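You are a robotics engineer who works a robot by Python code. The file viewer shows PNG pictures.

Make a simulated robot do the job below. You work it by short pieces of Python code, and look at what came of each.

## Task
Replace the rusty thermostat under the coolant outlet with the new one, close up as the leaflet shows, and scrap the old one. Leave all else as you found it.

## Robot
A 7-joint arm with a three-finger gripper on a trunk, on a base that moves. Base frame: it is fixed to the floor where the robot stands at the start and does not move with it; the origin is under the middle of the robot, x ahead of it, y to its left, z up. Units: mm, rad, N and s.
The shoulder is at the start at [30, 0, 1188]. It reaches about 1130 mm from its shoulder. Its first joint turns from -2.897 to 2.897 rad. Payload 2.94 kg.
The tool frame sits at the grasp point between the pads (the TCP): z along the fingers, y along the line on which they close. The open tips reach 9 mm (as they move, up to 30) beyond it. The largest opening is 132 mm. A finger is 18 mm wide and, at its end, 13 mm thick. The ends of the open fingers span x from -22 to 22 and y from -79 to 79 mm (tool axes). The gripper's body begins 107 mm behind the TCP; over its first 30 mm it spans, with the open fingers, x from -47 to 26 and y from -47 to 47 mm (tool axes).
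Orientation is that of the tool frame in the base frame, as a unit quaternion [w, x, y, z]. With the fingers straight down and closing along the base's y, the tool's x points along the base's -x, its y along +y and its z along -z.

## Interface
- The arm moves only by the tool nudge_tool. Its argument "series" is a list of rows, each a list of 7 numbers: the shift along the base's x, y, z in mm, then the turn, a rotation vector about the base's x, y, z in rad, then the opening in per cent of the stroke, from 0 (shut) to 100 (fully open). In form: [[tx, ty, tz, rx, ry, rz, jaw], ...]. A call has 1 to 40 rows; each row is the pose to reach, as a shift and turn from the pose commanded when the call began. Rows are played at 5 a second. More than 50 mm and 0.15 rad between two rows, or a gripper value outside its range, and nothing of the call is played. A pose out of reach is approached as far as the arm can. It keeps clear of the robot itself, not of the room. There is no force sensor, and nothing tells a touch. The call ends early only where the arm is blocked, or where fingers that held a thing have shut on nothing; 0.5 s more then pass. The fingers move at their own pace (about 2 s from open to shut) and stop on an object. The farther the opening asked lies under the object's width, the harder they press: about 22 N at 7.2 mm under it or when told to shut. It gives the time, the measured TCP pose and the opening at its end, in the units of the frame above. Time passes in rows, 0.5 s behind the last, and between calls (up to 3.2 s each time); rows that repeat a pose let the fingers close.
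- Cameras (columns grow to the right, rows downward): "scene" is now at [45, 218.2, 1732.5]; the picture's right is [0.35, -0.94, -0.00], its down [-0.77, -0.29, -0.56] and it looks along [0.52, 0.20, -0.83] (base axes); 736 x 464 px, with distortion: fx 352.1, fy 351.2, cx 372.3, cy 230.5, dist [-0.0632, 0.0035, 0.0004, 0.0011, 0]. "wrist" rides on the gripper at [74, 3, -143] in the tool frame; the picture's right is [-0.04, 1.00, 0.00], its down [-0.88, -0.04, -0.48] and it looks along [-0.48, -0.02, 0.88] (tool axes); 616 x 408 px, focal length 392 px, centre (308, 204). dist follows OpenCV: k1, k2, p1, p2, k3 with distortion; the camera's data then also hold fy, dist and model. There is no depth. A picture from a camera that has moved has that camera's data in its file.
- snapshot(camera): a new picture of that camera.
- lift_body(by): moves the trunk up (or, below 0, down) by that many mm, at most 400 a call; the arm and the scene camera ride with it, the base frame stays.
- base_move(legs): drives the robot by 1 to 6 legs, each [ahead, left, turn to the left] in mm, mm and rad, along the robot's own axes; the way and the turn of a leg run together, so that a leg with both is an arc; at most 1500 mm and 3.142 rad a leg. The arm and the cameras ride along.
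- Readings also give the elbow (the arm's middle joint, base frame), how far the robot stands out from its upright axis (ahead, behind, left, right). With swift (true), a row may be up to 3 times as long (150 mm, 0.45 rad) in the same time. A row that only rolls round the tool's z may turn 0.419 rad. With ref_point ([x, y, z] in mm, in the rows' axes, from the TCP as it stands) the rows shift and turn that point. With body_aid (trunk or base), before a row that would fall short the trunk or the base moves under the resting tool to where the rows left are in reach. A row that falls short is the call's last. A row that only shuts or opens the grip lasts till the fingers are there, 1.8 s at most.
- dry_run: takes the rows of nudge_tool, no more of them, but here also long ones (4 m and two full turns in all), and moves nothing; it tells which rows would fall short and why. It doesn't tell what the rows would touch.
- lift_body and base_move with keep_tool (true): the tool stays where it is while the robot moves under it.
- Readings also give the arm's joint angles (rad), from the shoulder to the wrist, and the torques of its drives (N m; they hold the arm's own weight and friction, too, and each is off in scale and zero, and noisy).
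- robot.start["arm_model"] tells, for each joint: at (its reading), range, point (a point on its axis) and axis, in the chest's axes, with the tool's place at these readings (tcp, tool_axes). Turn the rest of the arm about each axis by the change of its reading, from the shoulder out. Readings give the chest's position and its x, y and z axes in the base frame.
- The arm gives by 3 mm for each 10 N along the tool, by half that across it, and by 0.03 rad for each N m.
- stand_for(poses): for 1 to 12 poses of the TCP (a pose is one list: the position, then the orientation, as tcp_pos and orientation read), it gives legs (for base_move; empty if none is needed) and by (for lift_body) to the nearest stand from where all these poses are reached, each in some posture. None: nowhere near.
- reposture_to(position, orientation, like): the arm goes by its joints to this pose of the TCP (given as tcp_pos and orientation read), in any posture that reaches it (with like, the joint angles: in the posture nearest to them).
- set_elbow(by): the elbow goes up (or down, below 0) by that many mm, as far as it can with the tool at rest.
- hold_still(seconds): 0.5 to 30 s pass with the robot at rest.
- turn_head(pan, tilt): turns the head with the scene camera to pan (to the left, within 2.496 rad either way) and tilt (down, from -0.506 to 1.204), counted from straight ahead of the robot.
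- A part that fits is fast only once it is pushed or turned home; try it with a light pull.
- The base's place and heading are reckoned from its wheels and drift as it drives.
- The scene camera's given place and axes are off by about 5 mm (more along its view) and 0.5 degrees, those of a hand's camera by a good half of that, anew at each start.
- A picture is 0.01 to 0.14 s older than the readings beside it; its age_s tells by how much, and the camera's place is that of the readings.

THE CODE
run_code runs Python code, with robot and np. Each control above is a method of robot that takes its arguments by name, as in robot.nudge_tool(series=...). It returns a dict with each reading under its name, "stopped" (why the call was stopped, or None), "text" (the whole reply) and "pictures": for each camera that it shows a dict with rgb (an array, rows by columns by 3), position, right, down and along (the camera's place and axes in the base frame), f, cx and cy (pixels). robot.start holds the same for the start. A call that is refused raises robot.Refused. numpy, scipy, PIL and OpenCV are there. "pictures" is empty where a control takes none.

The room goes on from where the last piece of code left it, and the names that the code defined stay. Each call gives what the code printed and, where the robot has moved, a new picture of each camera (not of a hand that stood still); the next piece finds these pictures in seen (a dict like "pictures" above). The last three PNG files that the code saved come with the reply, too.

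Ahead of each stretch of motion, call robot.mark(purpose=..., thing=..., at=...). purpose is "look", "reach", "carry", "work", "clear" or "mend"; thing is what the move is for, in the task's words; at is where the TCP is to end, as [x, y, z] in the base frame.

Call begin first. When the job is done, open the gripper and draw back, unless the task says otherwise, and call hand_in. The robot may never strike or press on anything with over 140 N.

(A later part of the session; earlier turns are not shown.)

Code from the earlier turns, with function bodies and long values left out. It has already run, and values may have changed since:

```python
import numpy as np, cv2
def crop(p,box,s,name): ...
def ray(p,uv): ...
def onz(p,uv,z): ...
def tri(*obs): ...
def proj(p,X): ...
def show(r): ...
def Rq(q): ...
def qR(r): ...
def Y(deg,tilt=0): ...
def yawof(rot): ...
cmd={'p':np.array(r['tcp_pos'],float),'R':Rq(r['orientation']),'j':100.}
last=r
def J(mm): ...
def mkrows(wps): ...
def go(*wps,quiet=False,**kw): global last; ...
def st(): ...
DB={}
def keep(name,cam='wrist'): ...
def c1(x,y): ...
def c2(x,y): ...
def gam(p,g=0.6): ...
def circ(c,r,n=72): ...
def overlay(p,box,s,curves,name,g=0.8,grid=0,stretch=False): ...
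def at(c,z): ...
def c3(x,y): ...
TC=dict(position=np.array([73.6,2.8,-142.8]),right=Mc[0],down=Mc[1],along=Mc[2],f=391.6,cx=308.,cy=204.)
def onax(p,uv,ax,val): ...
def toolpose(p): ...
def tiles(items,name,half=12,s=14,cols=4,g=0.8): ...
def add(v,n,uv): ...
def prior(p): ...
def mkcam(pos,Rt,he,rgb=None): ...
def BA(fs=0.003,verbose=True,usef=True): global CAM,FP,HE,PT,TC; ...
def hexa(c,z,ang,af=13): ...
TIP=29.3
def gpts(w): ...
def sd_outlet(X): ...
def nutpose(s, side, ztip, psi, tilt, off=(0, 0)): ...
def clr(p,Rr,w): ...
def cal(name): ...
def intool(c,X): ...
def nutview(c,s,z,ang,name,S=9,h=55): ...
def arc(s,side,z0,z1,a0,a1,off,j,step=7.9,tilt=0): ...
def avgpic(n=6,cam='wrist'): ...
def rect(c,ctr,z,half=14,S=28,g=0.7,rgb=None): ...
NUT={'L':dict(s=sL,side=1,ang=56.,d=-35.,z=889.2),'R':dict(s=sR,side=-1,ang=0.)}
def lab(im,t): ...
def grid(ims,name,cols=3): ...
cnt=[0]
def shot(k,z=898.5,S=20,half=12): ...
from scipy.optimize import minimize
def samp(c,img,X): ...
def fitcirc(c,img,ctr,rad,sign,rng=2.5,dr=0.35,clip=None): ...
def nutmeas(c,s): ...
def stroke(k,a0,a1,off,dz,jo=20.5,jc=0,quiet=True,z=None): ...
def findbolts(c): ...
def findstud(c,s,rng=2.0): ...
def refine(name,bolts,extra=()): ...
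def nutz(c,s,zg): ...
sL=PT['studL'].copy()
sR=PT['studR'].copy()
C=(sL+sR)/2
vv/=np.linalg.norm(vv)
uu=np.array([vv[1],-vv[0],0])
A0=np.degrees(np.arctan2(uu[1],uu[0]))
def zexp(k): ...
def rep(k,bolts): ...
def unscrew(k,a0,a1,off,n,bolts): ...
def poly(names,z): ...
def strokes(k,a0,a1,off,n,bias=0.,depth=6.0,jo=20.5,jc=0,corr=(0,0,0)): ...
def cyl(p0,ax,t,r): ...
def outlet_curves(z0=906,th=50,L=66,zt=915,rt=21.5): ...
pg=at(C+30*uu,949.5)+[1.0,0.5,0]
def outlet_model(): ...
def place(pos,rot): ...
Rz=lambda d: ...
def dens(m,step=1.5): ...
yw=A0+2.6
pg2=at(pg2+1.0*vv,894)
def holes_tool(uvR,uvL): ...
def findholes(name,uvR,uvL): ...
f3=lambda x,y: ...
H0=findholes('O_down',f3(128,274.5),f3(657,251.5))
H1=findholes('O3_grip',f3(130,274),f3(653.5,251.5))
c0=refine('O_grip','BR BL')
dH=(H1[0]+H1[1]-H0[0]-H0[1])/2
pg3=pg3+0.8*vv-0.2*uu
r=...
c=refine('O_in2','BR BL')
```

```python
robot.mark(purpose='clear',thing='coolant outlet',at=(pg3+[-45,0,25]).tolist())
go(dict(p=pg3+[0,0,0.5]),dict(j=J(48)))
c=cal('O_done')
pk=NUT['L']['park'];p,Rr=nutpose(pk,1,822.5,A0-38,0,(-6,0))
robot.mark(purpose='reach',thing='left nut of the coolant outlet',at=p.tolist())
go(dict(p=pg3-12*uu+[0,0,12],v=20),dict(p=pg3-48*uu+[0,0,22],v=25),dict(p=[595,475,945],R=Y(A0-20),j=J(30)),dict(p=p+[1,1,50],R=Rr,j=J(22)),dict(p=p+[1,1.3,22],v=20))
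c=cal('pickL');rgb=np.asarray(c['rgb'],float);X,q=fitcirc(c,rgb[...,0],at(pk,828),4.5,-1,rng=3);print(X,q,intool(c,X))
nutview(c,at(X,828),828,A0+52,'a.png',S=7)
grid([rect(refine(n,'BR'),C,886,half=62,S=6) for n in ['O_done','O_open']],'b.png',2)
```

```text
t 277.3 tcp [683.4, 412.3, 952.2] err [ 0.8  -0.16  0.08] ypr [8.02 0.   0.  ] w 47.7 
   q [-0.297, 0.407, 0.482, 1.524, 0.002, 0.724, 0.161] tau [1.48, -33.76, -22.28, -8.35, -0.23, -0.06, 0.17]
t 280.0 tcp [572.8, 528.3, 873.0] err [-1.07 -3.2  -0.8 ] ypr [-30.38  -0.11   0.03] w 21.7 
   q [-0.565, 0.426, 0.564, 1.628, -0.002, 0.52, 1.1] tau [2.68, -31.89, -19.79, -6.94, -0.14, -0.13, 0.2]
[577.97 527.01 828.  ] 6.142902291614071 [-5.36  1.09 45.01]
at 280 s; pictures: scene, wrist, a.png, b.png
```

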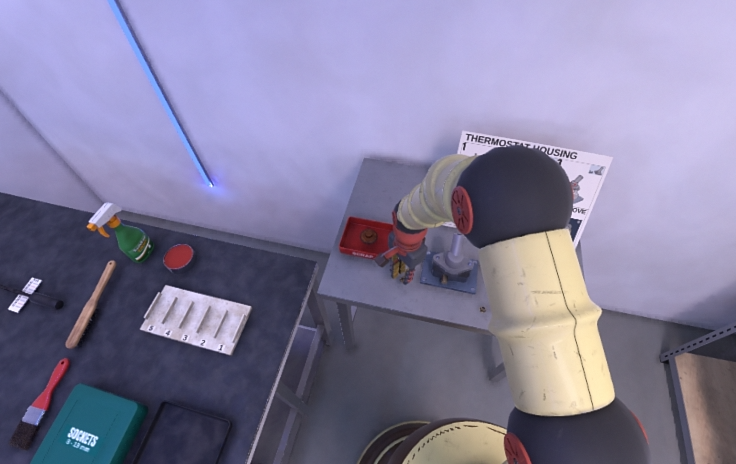

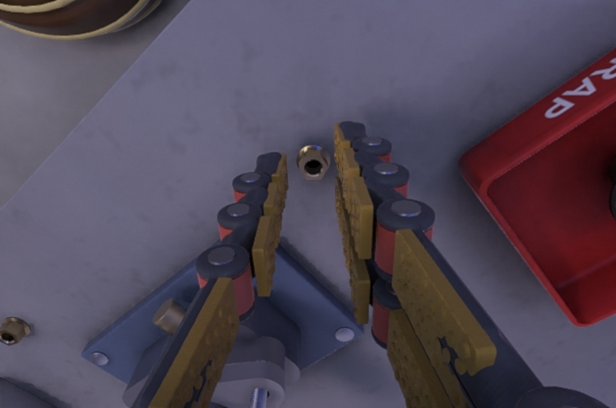

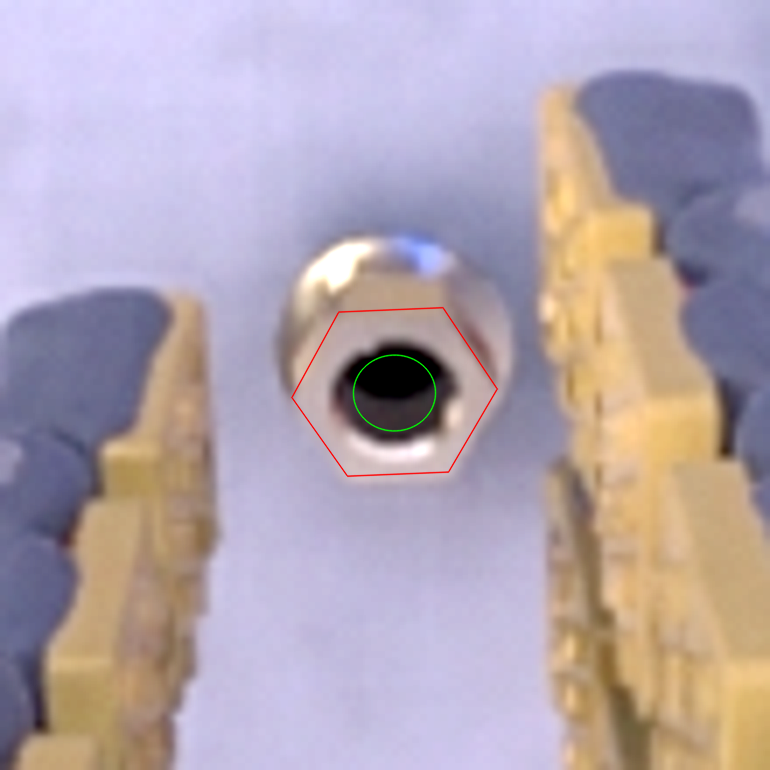

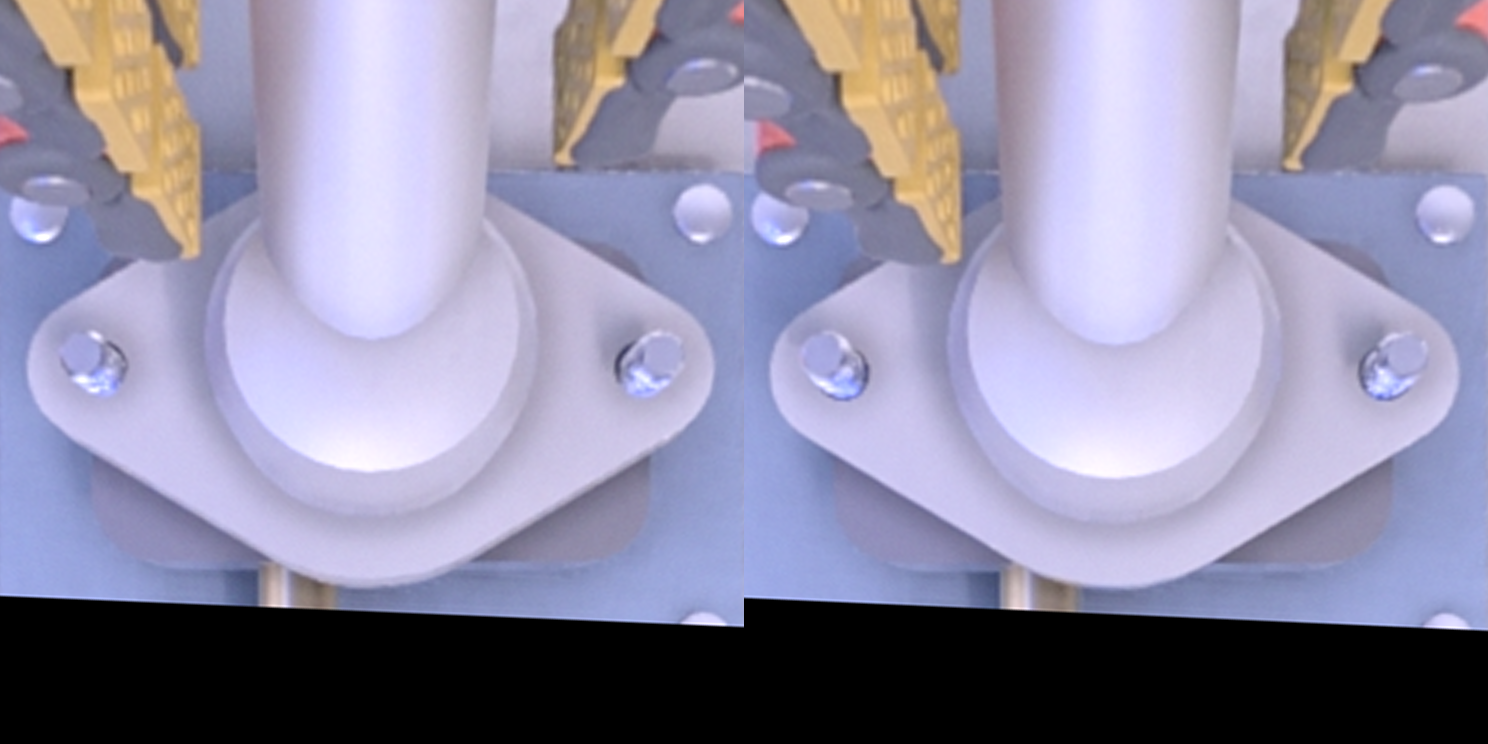

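```python
d=c['R'].apply([-5.5+6,1.09-0.1,0]);pp=at(cmd['p']+d,p[2]+0.4)
go(dict(p=pp+[0,0,8],v=14),dict(p=pp,v=4),dict(j=0))
c=cal('gripL')
def hexfit(c,ctr,ang,rng=1.5):
    rgb=np.asarray(c['rgb'],float)
    def sc(x):
        v=0
        for k in range(6):
            a=np.radians(x[2]+30+60*k);n=np.array([np.cos(a),np.sin(a),0]);tt=np.array([-n[1],n[0],0])
            P=np.array(ctr)+[x[0],x[1],0]+n*6.5+np.outer(np.linspace(-3.2,3.2,9),tt)
            v+=np.sqrt(sum(abs(np.mean(samp(c,rgb[...,ch],P-.3*n)-samp(c,rgb[...,ch],P+.3*n))) for ch in (0,2)))
        return -v
    G=[(x,y,ang+a) for x in np.arange(-rng,rng+.01,.3) for y in np.arange(-rng,rng+.01,.3) for a in (-4,0,4)]
    d=np.array(min(G,key=sc));s=minimize(sc,d,method='Nelder-Mead',options=dict(xatol=.01,initial_simplex=[d,d+[.2,0,0],d+[0,.2,0],d+[0,0,2]]))
    return np.array(ctr)+[s.x[0],s.x[1],0],s.x[2]
zt_=c['tcp'][2]-828
tc=dict(TC,rgb=c['rgb']);hn,an=hexfit(tc,[-6,0,zt_],90);print(hn,an)
i1=nutview(tc,hn,hn[2],an,None,S=7)
if 12.3<last['gripper_width']<14:
    Rr=Y(A0-38);ph=at(sL,900+9.4+3)-Rr.apply(hn)
    robot.mark(purpose='carry',thing='left nut of the coolant outlet',at=(ph-[0,0,11]).tolist())
    go(dict(p=pp+[0,0,10],v=10),dict(p=pp+[6,-8,70]),dict(p=ph+[-25,28,14],v=30),dict(p=ph+[0,1,10],v=20),dict(p=ph+[0,1,0],v=5))
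    c=cal('overL');c=refine('overL','FR FL');tc=dict(TC,rgb=c['rgb']);hn2,an=hexfit(tc,hn,90);print(hn2,an,c['cost'],c['tcp']+c['R'].apply(hn2)-sL)
    u,v=proj(c,sL).astype(int)
    i2=overlay(c,(u-55,v-45,u+55,v+65),7,[circ(sL,3),circ(at(sL,886.2),4.4),c['tcp']+c['R'].apply(hexa(hn2,hn2[2],an))],None,stretch=True)
    grid([i1,i2],'a.png')
```

```text
t 281.7 tcp [572.8, 531.4, 852.5] err [-1.14 -1.2   0.3 ] ypr [-30.38  -0.11   0.03] w 13.0 
   q [-0.567, 0.461, 0.576, 1.609, -0.002, 0.49, 1.103] tau [1.62, -32.36, -20.99, -6.46, -0.23, -0.11, 0.24]
[-7.06  0.13 24.66] 91.49242867597059
t 284.1 tcp [638.8, 453.9, 936.0] err [-1.39 -2.32 -1.06] ypr [-30.16  -0.03  -0.11] w 13.0 
   q [-0.393, 0.38, 0.499, 1.597, -0.002, 0.66, 0.927] tau [2.24, -33.33, -22.17, -7.62, -0.16, -0.15, 0.17]
[-8.89  1.03 24.66] 85.01122827593204 0.8473975498225439 [ 1.14 -0.33 11.67]
at 284 s; pictures: scene, wrist, a.png
```

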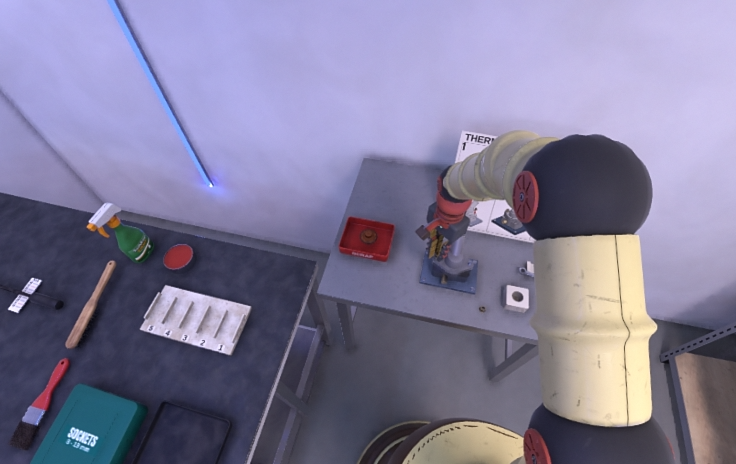

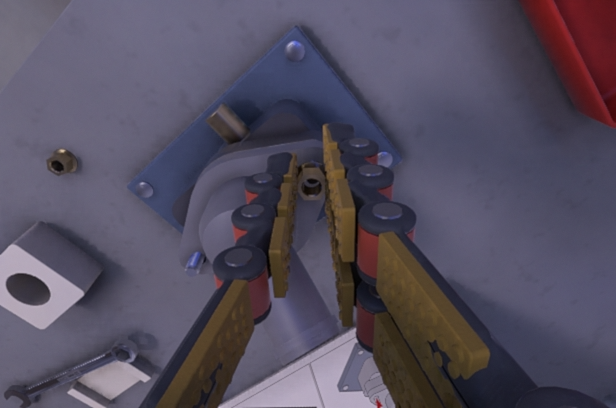

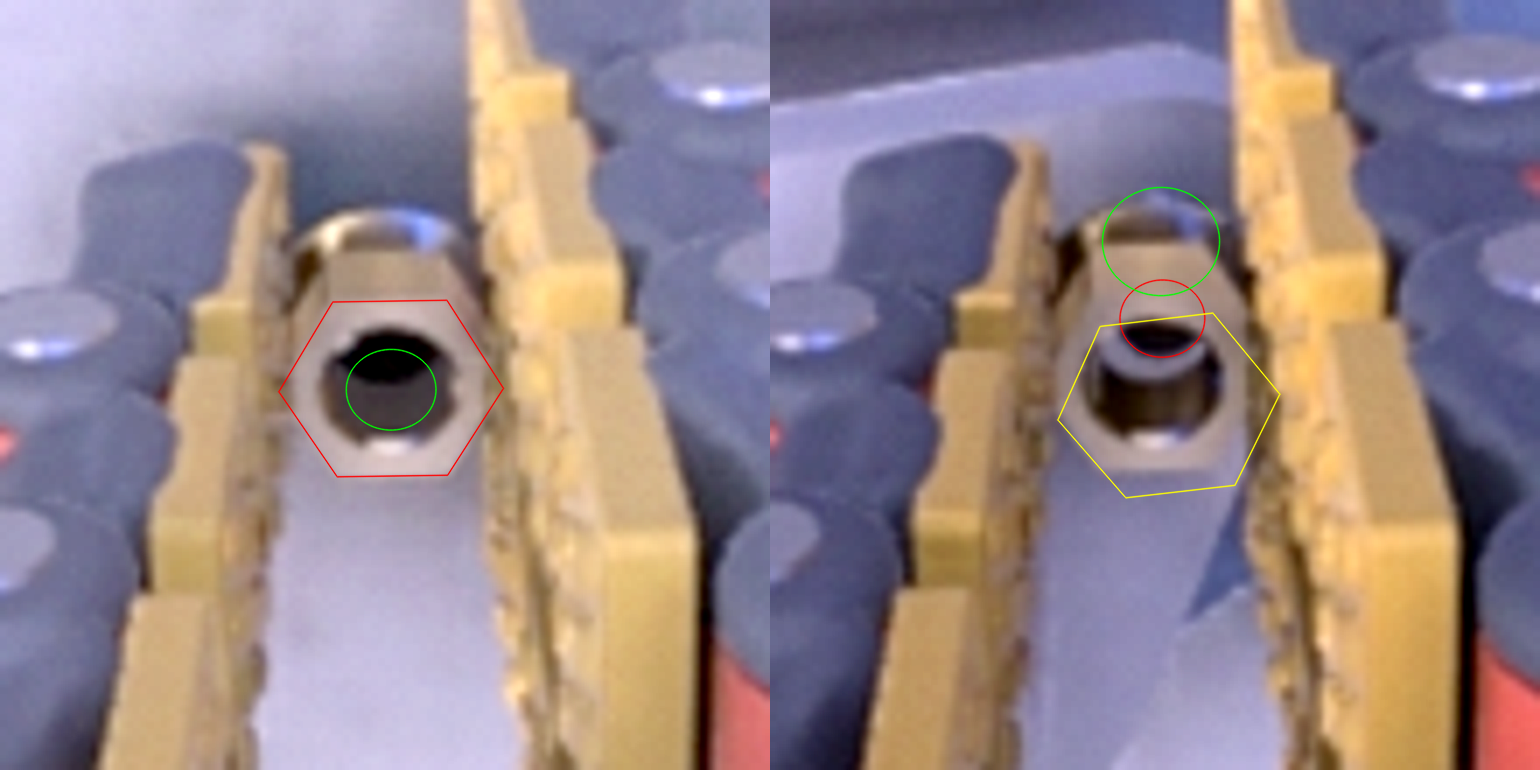

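```python
e=c['tcp']+c['R'].apply(hn)-sL;print(e)
p1=cmd['p']-[e[0],e[1],0]
r=go(dict(p=p1-[0,0,1]),dict(p=p1-[0,0,6],v=2))
if r['joint torques'][1]<-30.5: r=go(dict(p=p1-[0,0,11.2],v=2))
c=cal('onL');c=refine('onL','FR FL');print(c['tcp']+c['R'].apply(hn)-sL,c['tcp']-cmd['p'])
grid([lab(rect(CAM[n],sL,901.8,half=14,S=16),n) for n in ['onL','n29','n30']],'a.png')
```

```text
[-0.9  -0.18 11.67]
t 285.2 tcp [641.1, 455.8, 930.7] err [ 0.   -0.6  -0.36] ypr [-30.16   0.08  -0.14] w 13.0 
   q [-0.393, 0.393, 0.503, 1.588, -0.002, 0.653, 0.927] tau [2.15, -32.85, -22.79, -8.06, -0.17, -0.19, 0.19]
t 286.0 tcp [640.1, 455.7, 927.5] err [-1.   -0.7   1.64] ypr [-30.38  -0.06  -0.22] w 13.0 
   q [-0.394, 0.4, 0.504, 1.587, -0.003, 0.649, 0.93] tau [1.52, -30.77, -21.56, -9.4, 0.13, -1.14, 0.08]
[0.02 0.29 2.66] [-0.85 -0.78  1.41]
at 286 s; pictures: scene, wrist, a.png
```

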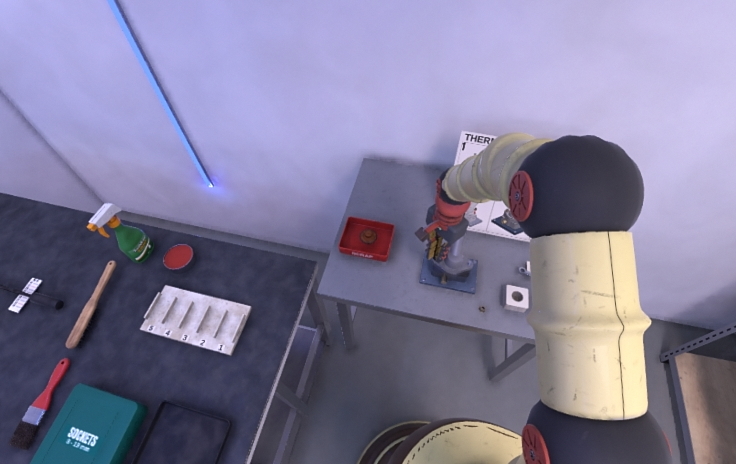

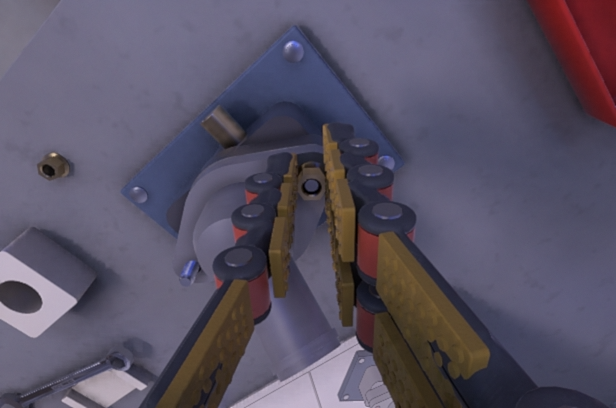

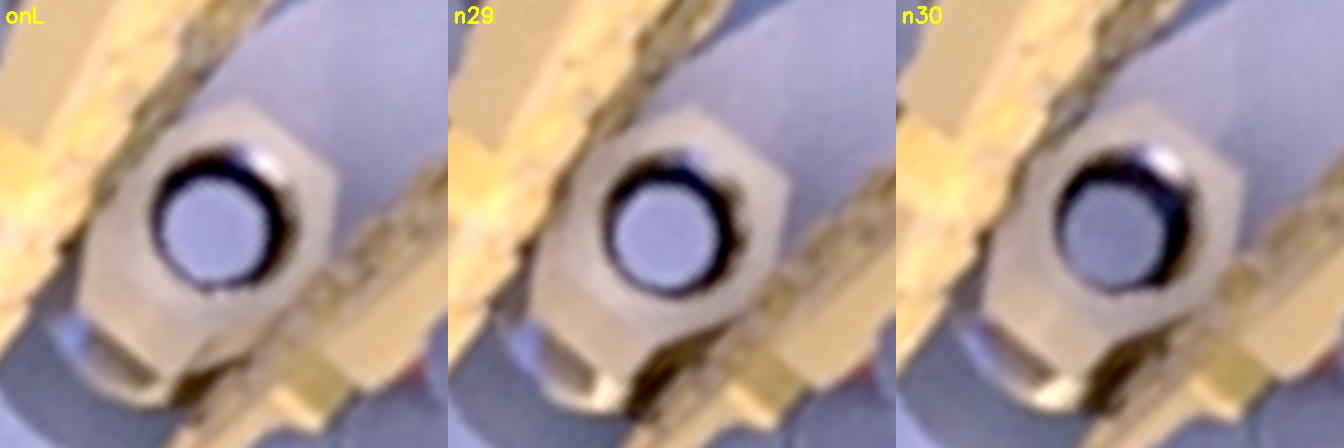

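```python
corrL=np.array([0.3,0.4,0.])
zt0=cmd['p'][2]-TIP
W=arc(sL+corrL,1,zt0,zt0-0.3,-38,-98,(hn[0],hn[1]),0)
robot.mark(purpose='work',thing='left nut of the coolant outlet',at=(W[-1]['p']-[0,0,6]).tolist())
go(*W);NUT['L'].update(ang=1740,d=-98,z=zt0-0.3)
def rep2(k,bolts):
    im,m=rep(k,bolts);c=CAM['n%d'%cnt[0]];mm=nutmeas(c,NUT[k]['s']);print('    rel. to stud: z %.2f exp %.2f'%(mm['z']+1.5,zexp(k)),'ang',mm['ang'],'yaw err %.2f'%(yawof(c['R'])[0]-yawof(cmd['R'])[0]));return im,mm['z']+1.5
ims=[rep2('L','FL BL')[0]]
for n in (3,4):
    strokes('L',-38,-98,(-6.3,0),n,bias=-0.8 if n==3 else 0,corr=corrL,depth=5.7);ims.append(rep2('L','FL BL')[0])
grid(ims,'a.png')
```

```text
t 288.1 tcp [645.4, 458.1, 926.3] err [-1.15 -1.14  0.74] ypr [-90.49   0.     0.  ] w 13.1 
   q [-0.393, 0.41, 0.504, 1.566, 0.002, 0.658, 1.976] tau [2.51, -30.88, -20.52, -8.15, -0.19, -0.53, 0.2]
43 1740 z 901.16 dz -0.48 0.09 3.3 [-6.9  0.3 25. ] w 13.1 err [-0.4 -0.6  0.6] [2.51, -30.88, -20.52, -8.15, -0.19, -0.53, 0.2]
    rel. to stud: z 900.96 exp 901.64 ang 7 yaw err -0.19
44 1560 z 900.43 dz -0.59 0.14 3.4 [-6.1  0.2 24.6] w 13.1 err [-0.3 -0.7  1.2] [2.32, -31.5, -21.07, -7.03, -0.33, -0.04, 0.11]
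    rel. to stud: z 900.37 exp 901.02 ang 10 yaw err -0.08
45 1320 z 900.63 dz 0.45 -0.38 3.2 [-6.4  0.6 24.1] w 12.7 err [-0.8 -0.3  1. ] [2.83, -31.7, -21.19, -7.99, -0.47, -0.37, 0.15]
    rel. to stud: z 899.95 exp 900.18 ang 22 yaw err -0.26
at 309 s; pictures: scene, wrist, a.png
```

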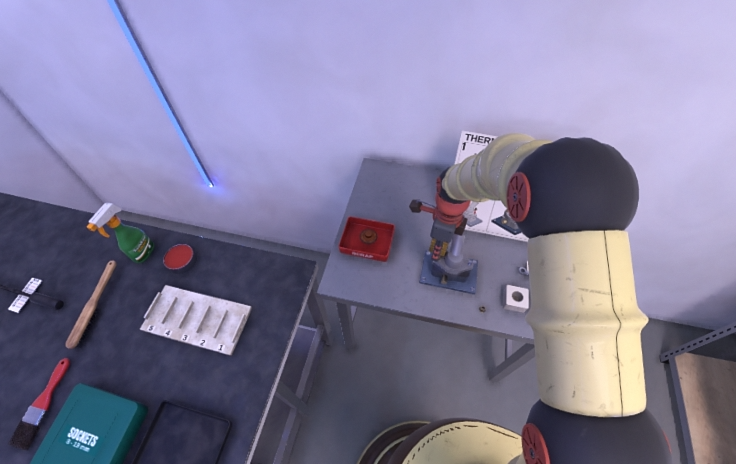

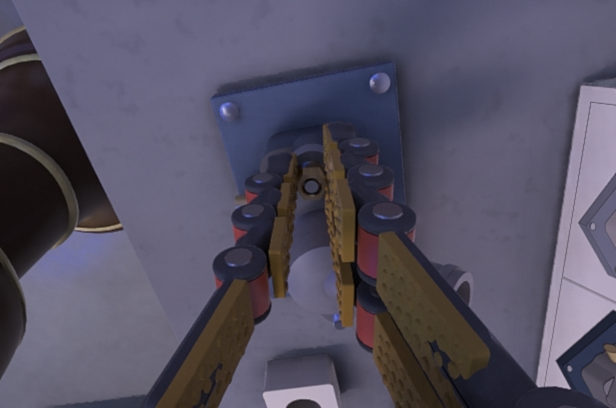

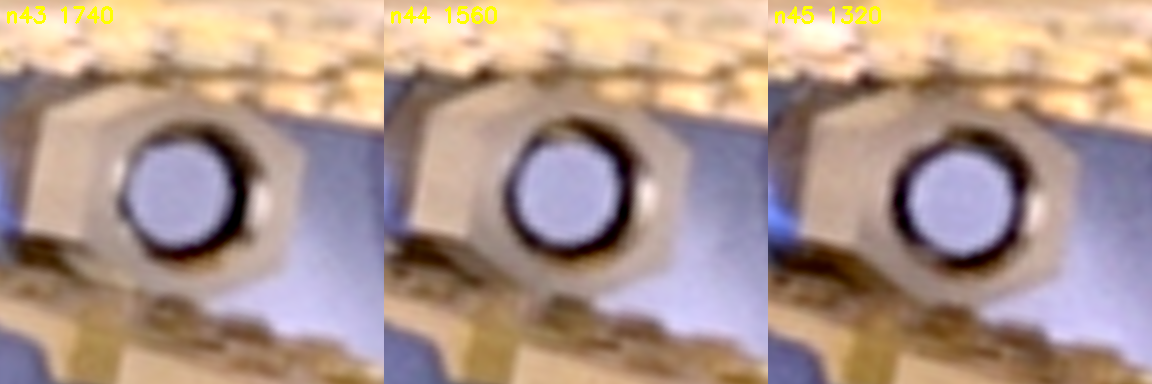

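```python
ims=[]
for n in (4,4,4,4,4):
    r=strokes('L',-38,-98,(-6.3,0),n,corr=corrL,depth=5.5);im,z=rep2('L','FL BL');ims.append(im)
    if r['stopped'] or not 12<r['gripper_width']<14: break
grid(ims,'a.png')
```

```text
46 1080 z 898.88 dz -0.47 -0.51 3.7 [-6.5  0.6 24.3] w 13.3 err [-0.7 -0.2  0. ] [2.05, -33.23, -22.55, -8.05, -0.58, -0.38, 0.22]
    rel. to stud: z 899.34 exp 899.35 ang 19 yaw err -0.28
47 840 z 898.48 dz -0.04 -0.26 3.3 [-6.1  0.4 23.2] w 13.3 err [-0.6 -0.7 -0.6] [2.62, -32.26, -22.87, -7.92, -0.57, 0.07, 0.1]
    rel. to stud: z 898.65 exp 898.52 ang 19 yaw err -0.19
48 600 z 897.99 dz 0.31 -0.28 2.8 [-6.   0.3 23.6] w 13.3 err [-0.6 -0.7  0.1] [2.15, -34.17, -23.46, -9.11, -0.47, -0.71, 0.21]
    rel. to stud: z 897.68 exp 897.68 ang 21 yaw err 0.04
49 360 z 897.03 dz 0.18 -0.2 2.6 [-6.4  0.3 24.4] w 13.3 err [-0.5 -0.3  0.8] [2.11, -32.57, -19.64, -7.93, -0.44, -0.14, 0.17]
    rel. to stud: z 897.24 exp 896.85 ang 23 yaw err 0.01
50 120 z 895.83 dz -0.19 -0.15 2.8 [-6.2  0.3 23. ] w 13.3 err [-0.5 -0.5 -1. ] [2.73, -34.46, -24.49, -9.01, -0.63, -0.01, 0.24]
    rel. to stud: z 896.21 exp 896.02 ang 23 yaw err -0.07
at 368 s; pictures: scene, wrist, a.png
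```

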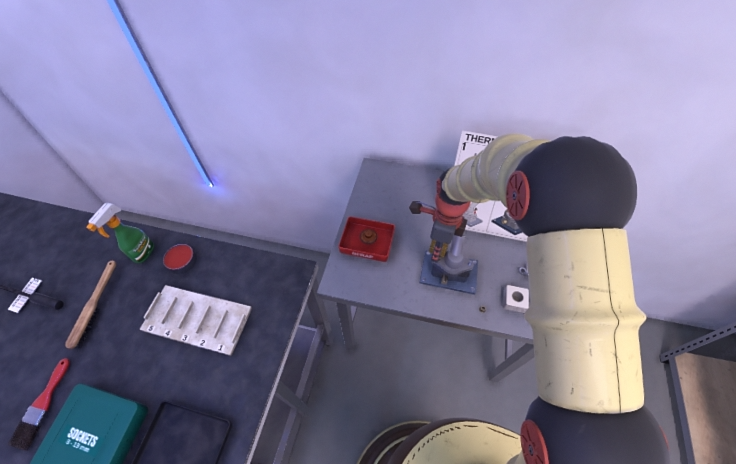

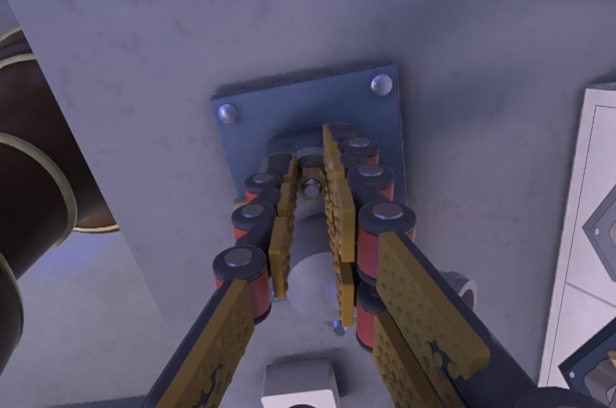

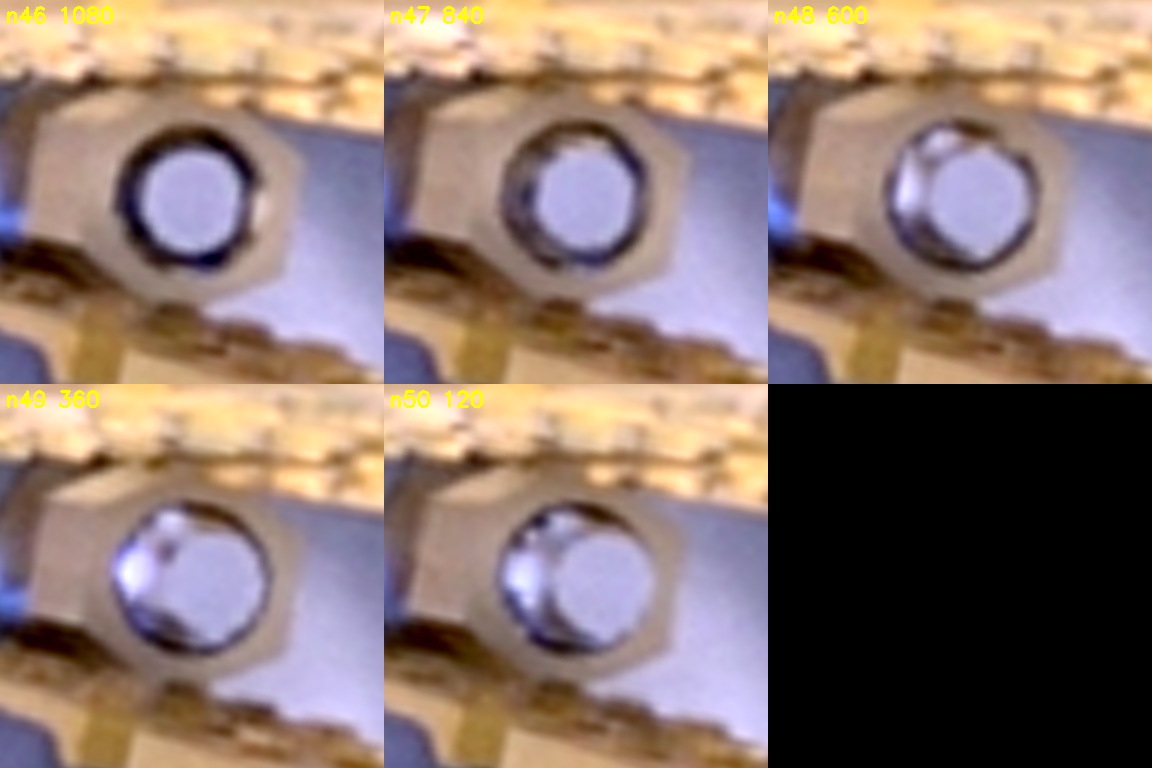

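```python
def slowstroke(k,a0,stops,off,corr,bolts,depth=5.8):
    N=NUT[k];s=N['s']+corr;z=max(zexp(k),895.6)-depth;ims=[]
    W=[dict(j=J(20.5))]+arc(s,N['side'],N['z'],z,N['d'],a0,off,J(20.5),step=20)+[dict(j=0)]
    a=a0
    for b in stops:
        go(*W,*arc(s,N['side'],z,z,a,b,off,0,step=8),swift=True,quiet=True);W=[]
        N['z']=z;N['d']=b;N['ang']+=b-a;a=b
        cnt[0]+=1;n='n%d'%cnt[0];c=cal(n);mm=nutmeas(c,N['s'])
        print(n,'d',b,N['ang'],'z %.2f'%(mm['z']+1.5),'hex',mm['ang'],'expected if following',b%60,'w',last['gripper_width'],'yaw err %.2f'%(yawof(c['R'])[0]-yawof(cmd['R'])[0]),last['joint torques'])
        ims.append(lab(rect(c,N['s'],895.6,half=12,S=16),'%s d%d'%(n,b)))
    return ims
ims=slowstroke('L',-38,[-98],(-6.3,0),corrL,'')+slowstroke('L',-38,[-68,-98],(-6.3,0),corrL,'')
grid(ims,'a.png')
```

```text
n51 d -98 60 z 895.68 hex 24 expected if following 22 w 13.3 yaw err -0.00 [2.65, -32.56, -21.65, -7.58, -0.47, 0.19, 0.12]
n52 d -68 30 z 895.47 hex 53 expected if following 52 w 13.3 yaw err 0.17 [1.13, -31.75, -21.37, -6.93, -0.15, 0.57, 0.2]
n53 d -98 0 z 895.22 hex 23 expected if following 22 w 13.3 yaw err 0.17 [2.51, -33.98, -21.83, -7.73, -0.17, 0.51, 0.34]
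at 377 s; pictures: scene, wrist, a.png
```

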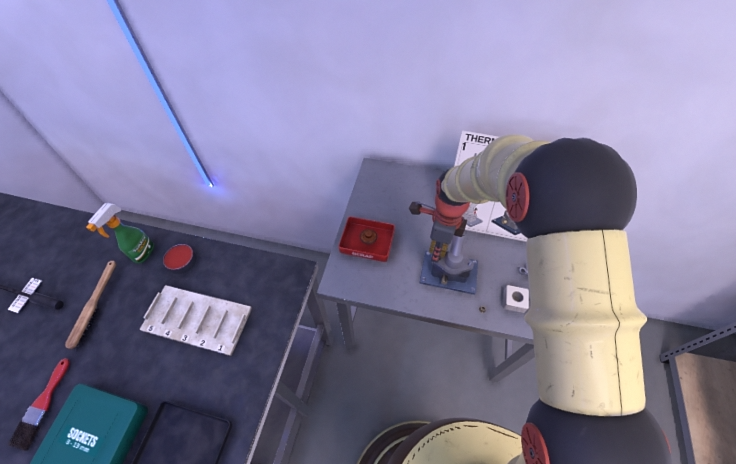

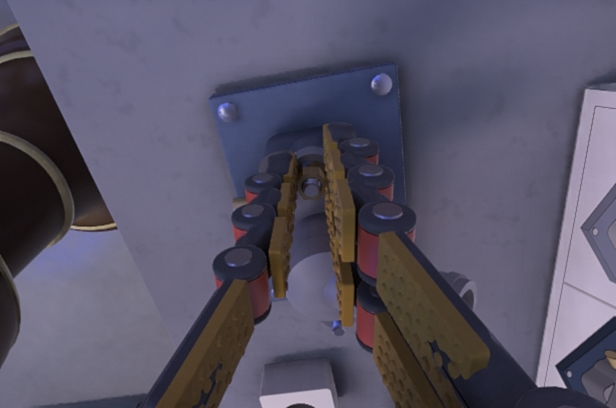

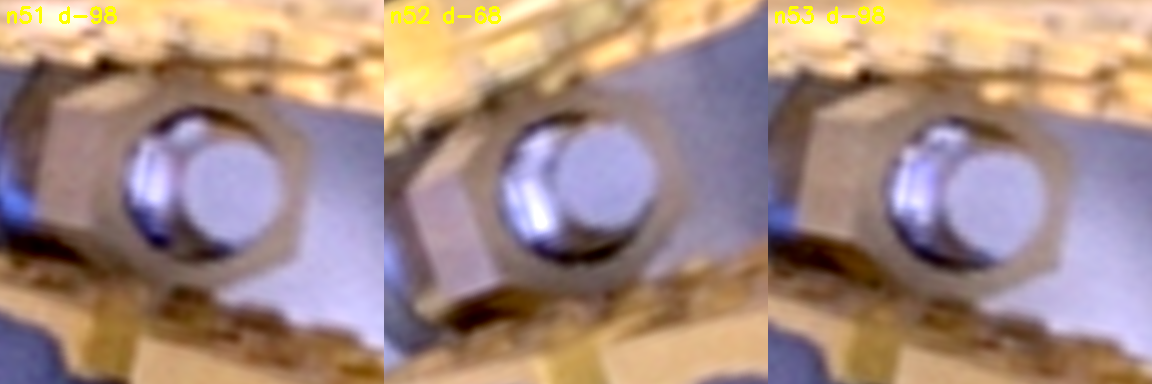

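```python
ims=slowstroke('L',-38,[-53,-68],(-6.3,0),corrL,'')
grid(ims+[lab(rect(CAM['w7'],sL,895.6,half=12,S=16),'start+10')],'a.png')
```

```text
n54 d -53 -15 z 895.69 hex 13 expected if following 7 w 14.0 yaw err 0.21 [2.15, -32.14, -21.53, -7.46, -0.06, 0.14, 0.32]
n55 d -68 -30 z 895.40 hex 38 expected if following 52 w 14.8 yaw err 0.41 [2.9, -32.28, -20.63, -6.35, -0.31, 0.67, 0.4]
at 380 s; pictures: scene, wrist, a.png
```

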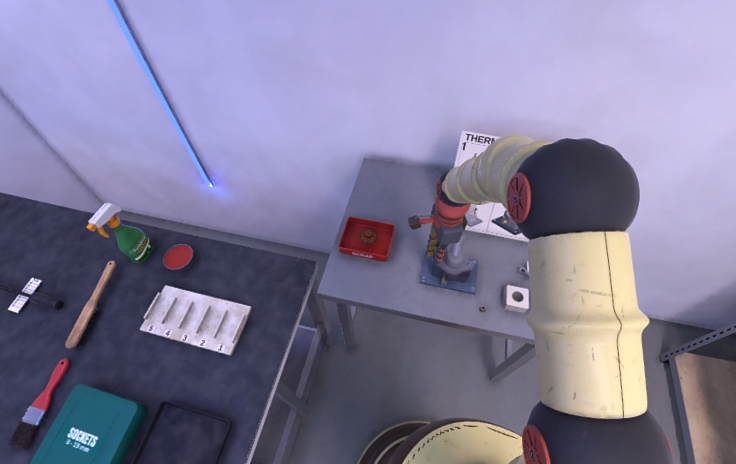

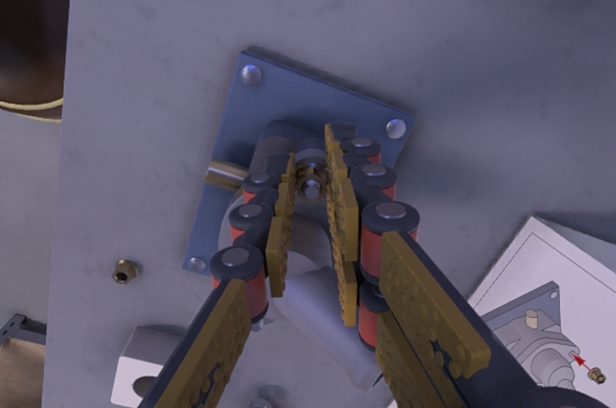

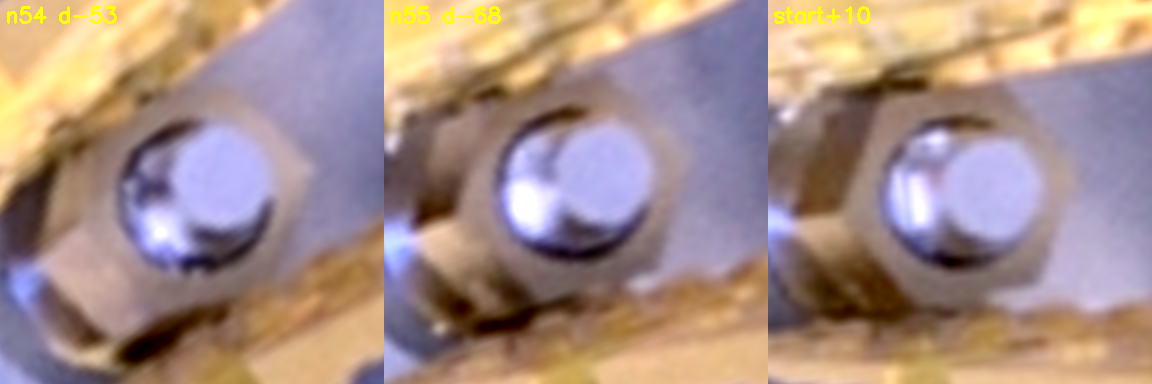

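```python
robot.mark(purpose='clear',thing='left nut of the coolant outlet',at=(cmd['p']+[0,0,30]).tolist())
go(dict(j=J(21.5)));c=cal('L_tight');c=refine('L_tight','FL BL')
pk=NUT['R']['park'];p,Rr=nutpose(pk,-1,822.7,A0+98,0,(-6,0))
robot.mark(purpose='reach',thing='right nut of the coolant outlet',at=p.tolist())
p0=cmd['p'].copy()
go(dict(p=p0+[0,0,20],v=20),dict(p=[620,450,960],R=Y(A0-45),w=.22),dict(p=[585,390,955],R=Y(A0+15),w=.22),dict(p=[573,320,920],R=Y(A0+70),w=.22),dict(p=p+[0,1,45],R=Rr,w=.18),dict(p=p+[0,1,22],v=20),swift=True)
c=cal('pickR');rgb=np.asarray(c['rgb'],float);X,q=fitcirc(c,rgb[...,0],at(pk,828),4.5,-1,rng=3);X2,an=hexfit(c,X,A0+8,0.6);print(X,q,X2,an-A0,intool(c,X2))
i1=nutview(c,at(X2,828),828,an,None,S=7)
hL,aL=hexfit(CAM['L_tight'],at(sL,895.6),A0+90+13,0.6);print(hL-sL,aL-A0-90)
grid([i1,nutview(CAM['L_tight'],hL,895.6,aL,None,S=7)],'a.png')
```

```text
t 381.0 tcp [641.8, 457.1, 917.7] err [-1.73 -0.55 -1.4 ] ypr [-60.26   0.2   -0.12] w 20.8 
   q [-0.393, 0.396, 0.539, 1.56, 0.005, 0.641, 1.445] tau [1.52, -32.32, -22.8, -8.33, -0.28, -0.23, 0.29]
t 385.2 tcp [572.7, 285.1, 876.0] err [-0.46 -1.86  2.  ] ypr [105.85  -0.14   0.39] w 20.8 
   q [-0.106, 0.265, 0.653, 1.813, 0.009, 0.41, -1.744] tau [1.11, -28.1, -18.21, -5.94, -0.35, -0.07, 0.29]
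[571.38 290.88 828.  ] 5.5033620239222 [571.22 291.29 828.  ] 6.033975000782579 [-7.12 -1.   47.28]
[-0.31  0.08 -4.37] 9.776827720739576
at 385 s; pictures: scene, wrist, a.png
```

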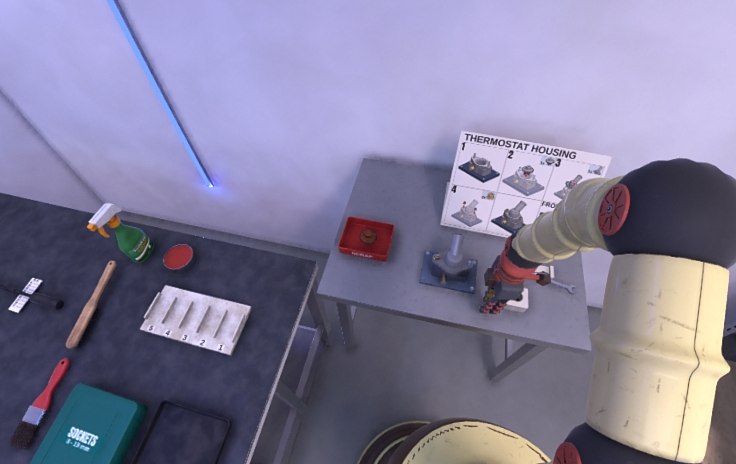

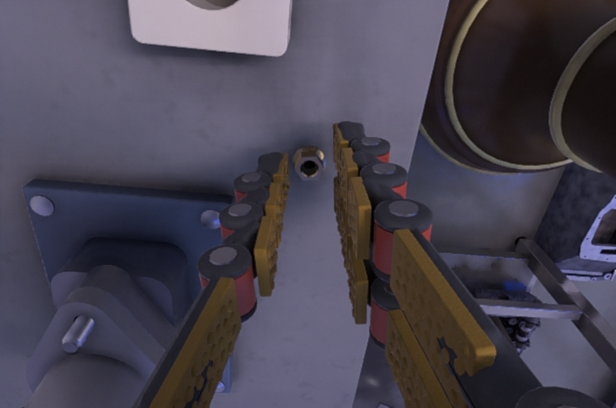

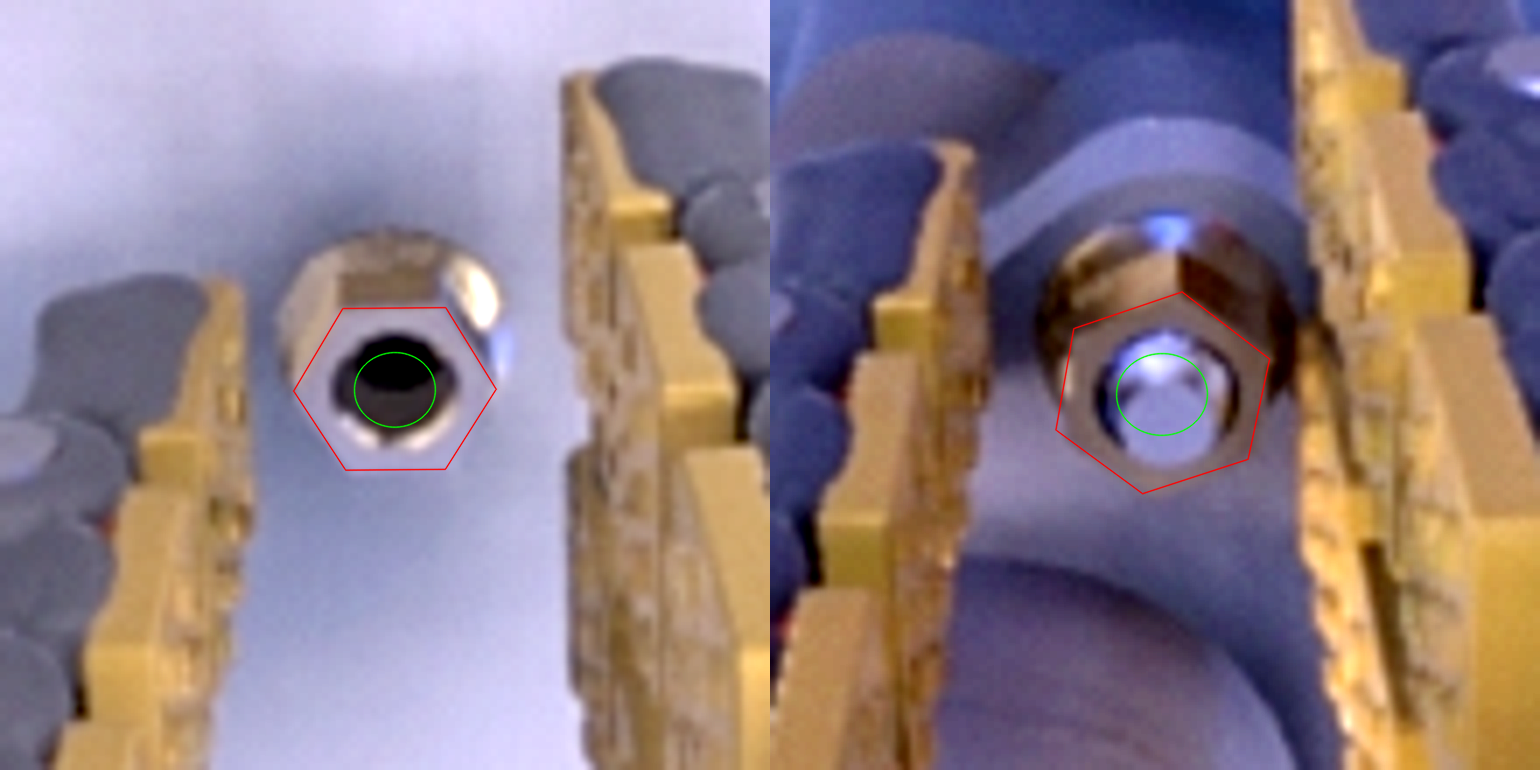

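```python
d=c['R'].apply([-7.1+6,-1.0-0.1,0]);pp=at(cmd['p']+d,p[2])
go(dict(p=pp+[0,0,8],v=14),dict(p=pp,v=4),dict(j=0))
c=cal('gripR');zt_=c['tcp'][2]-828
tc=dict(TC,rgb=c['rgb']);hn,an=hexfit(tc,[-6,0.1,zt_],90,1.2);print(hn,an)
i1=nutview(tc,hn,hn[2],an,None,S=7)
if 12.3<last['gripper_width']<14:
    Rr=Y(A0+120);ph=at(sR,900+9.4+3.5)-Rr.apply(hn)
    robot.mark(purpose='carry',thing='right nut of the coolant outlet',at=(ph-[0,0,11]).tolist())
    go(dict(p=pp+[0,0,10],v=10),dict(p=pp+[8,6,70],R=Y(A0+106)),dict(p=ph+[-28,-26,14],v=30,R=Rr),dict(p=ph+[0,1,10],v=20),dict(p=ph+[0,1,0],v=5))
    c=cal('overR');c=refine('overR','BR');print(c['cost'],c['tcp']+c['R'].apply(hn)-sR)
    u,v=proj(c,sR).astype(int)
    i2=overlay(c,(u-55,v-45,u+55,v+65),7,[circ(sR,3),circ(at(sR,886.2),4.4),c['tcp']+c['R'].apply(hexa(hn,hn[2],an))],None,stretch=True)
    grid([i1,i2],'a.png')
```

```text
t 387.0 tcp [573.7, 286.9, 853.0] err [-0.22 -1.42  1.  ] ypr [105.69  -0.23  -0.11] w 13.2 
   q [-0.11, 0.302, 0.675, 1.796, 0.014, 0.363, -1.744] tau [1.99, -28.1, -19.37, -5.15, -0.16, -0.02, 0.14]
[-4.7   0.08 24.32] 89.94101230289702
t 389.4 tcp [663.3, 359.6, 938.4] err [ 1.72 -0.15  1.18] ypr [127.64   0.1    0.21] w 13.2 
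   q [-0.22, 0.354, 0.52, 1.607, -0.003, 0.654, -2.0] tau [1.52, -32.62, -21.59, -7.77, -0.28, -0.11, 0.16]
1.726265680338587 [ 0.32 -0.73 13.32]
at 389 s; pictures: scene, wrist, a.png
```

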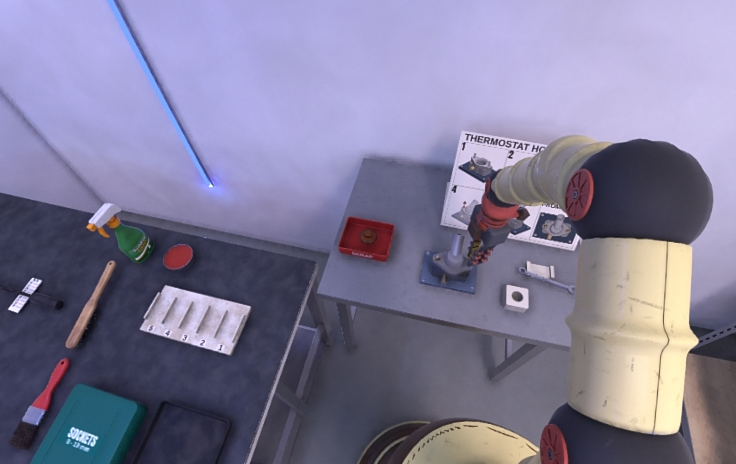

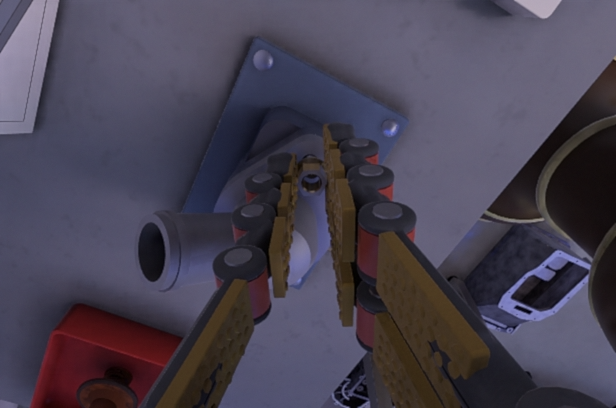

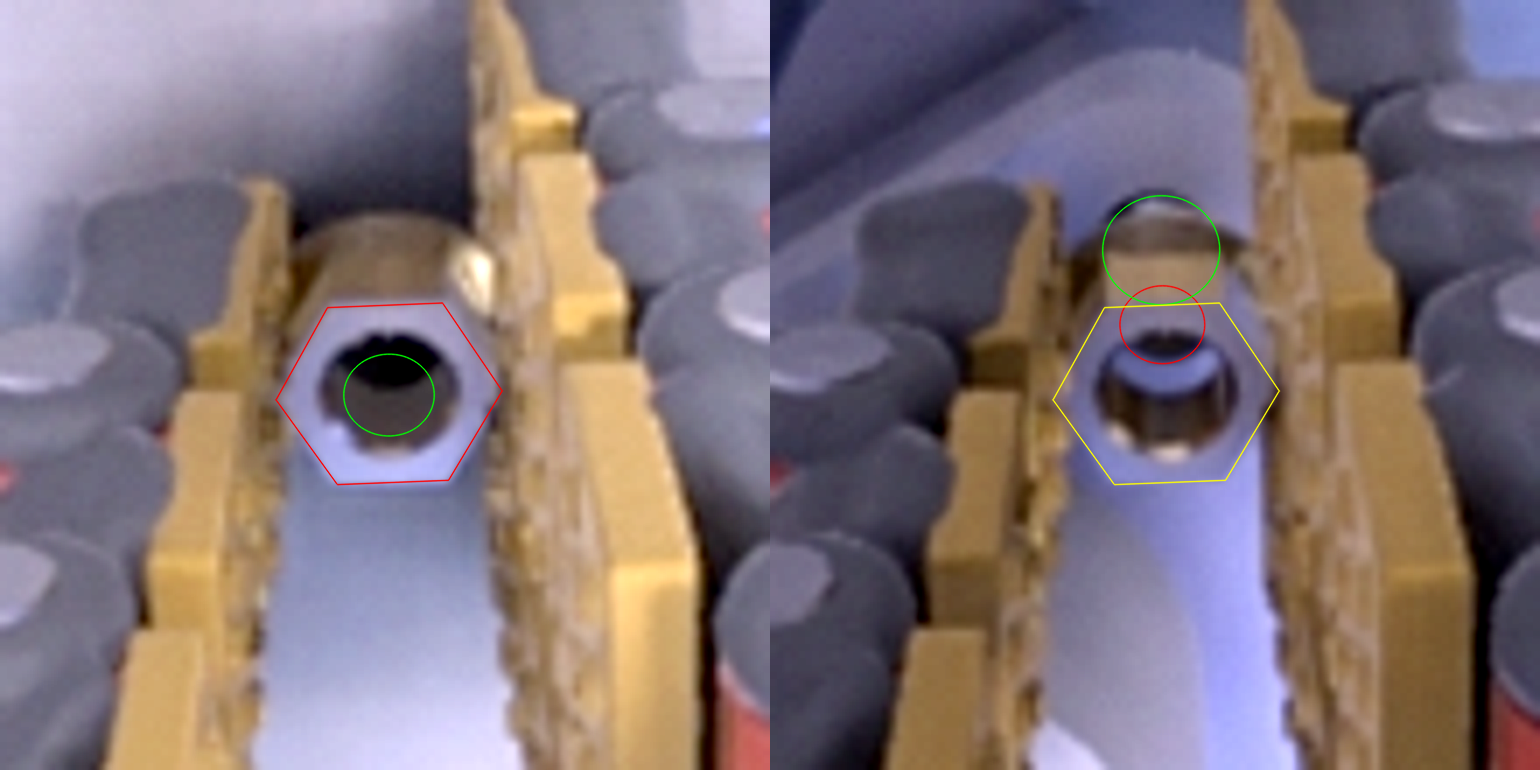

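```python
c=refine('overR','BR FR');e=c['tcp']+c['R'].apply(hn)-sR;print(c['cost'],e)
p1=cmd['p']-[e[0],e[1],0]
r=go(dict(p=p1-[0,0,1.5]),dict(p=p1-[0,0,7],v=2))
if r['joint torques'][1]<-30: r=go(dict(p=p1-[0,0,12.2],v=2))
c=cal('onR');c=refine('onR','BR FR');print(c['tcp']+c['R'].apply(hn)-sR,c['tcp']-cmd['p'],nutmeas(c,sR))
grid([lab(rect(CAM['onR'],sR,901.8,half=14,S=16),'onR'),lab(rect(CAM['onL'],sL,901.8,half=14,S=16),'onL')],'a.png')
```

```text
12.399650399951202 [ 0.23 -1.34 13.78]
t 390.6 tcp [661.7, 361.0, 929.8] err [ 0.35 -0.09 -0.42] ypr [127.64   0.25   0.26] w 13.2 
   q [-0.225, 0.365, 0.527, 1.604, -0.007, 0.642, -1.993] tau [0.1, -32.48, -21.71, -7.54, 0.06, -0.14, 0.16]
t 391.4 tcp [661.0, 359.9, 927.8] err [-0.35 -1.19  2.78] ypr [127.69   0.2    0.16] w 13.2 
   q [-0.225, 0.372, 0.529, 1.602, -0.007, 0.637, -1.991] tau [0.42, -28.8, -19.86, -6.81, 0.53, -0.36, 0.19]
[-0.66 -0.65  3.02] [-0.46 -2.87  2.33] {'z': 898.91, 'ang': 55, 'tool': array([-5.5,  0.2]), 'lat': -0.02, 'q': (np.float64(7.4), np.float64(3.4))}
at 391 s; pictures: scene, wrist, a.png
```

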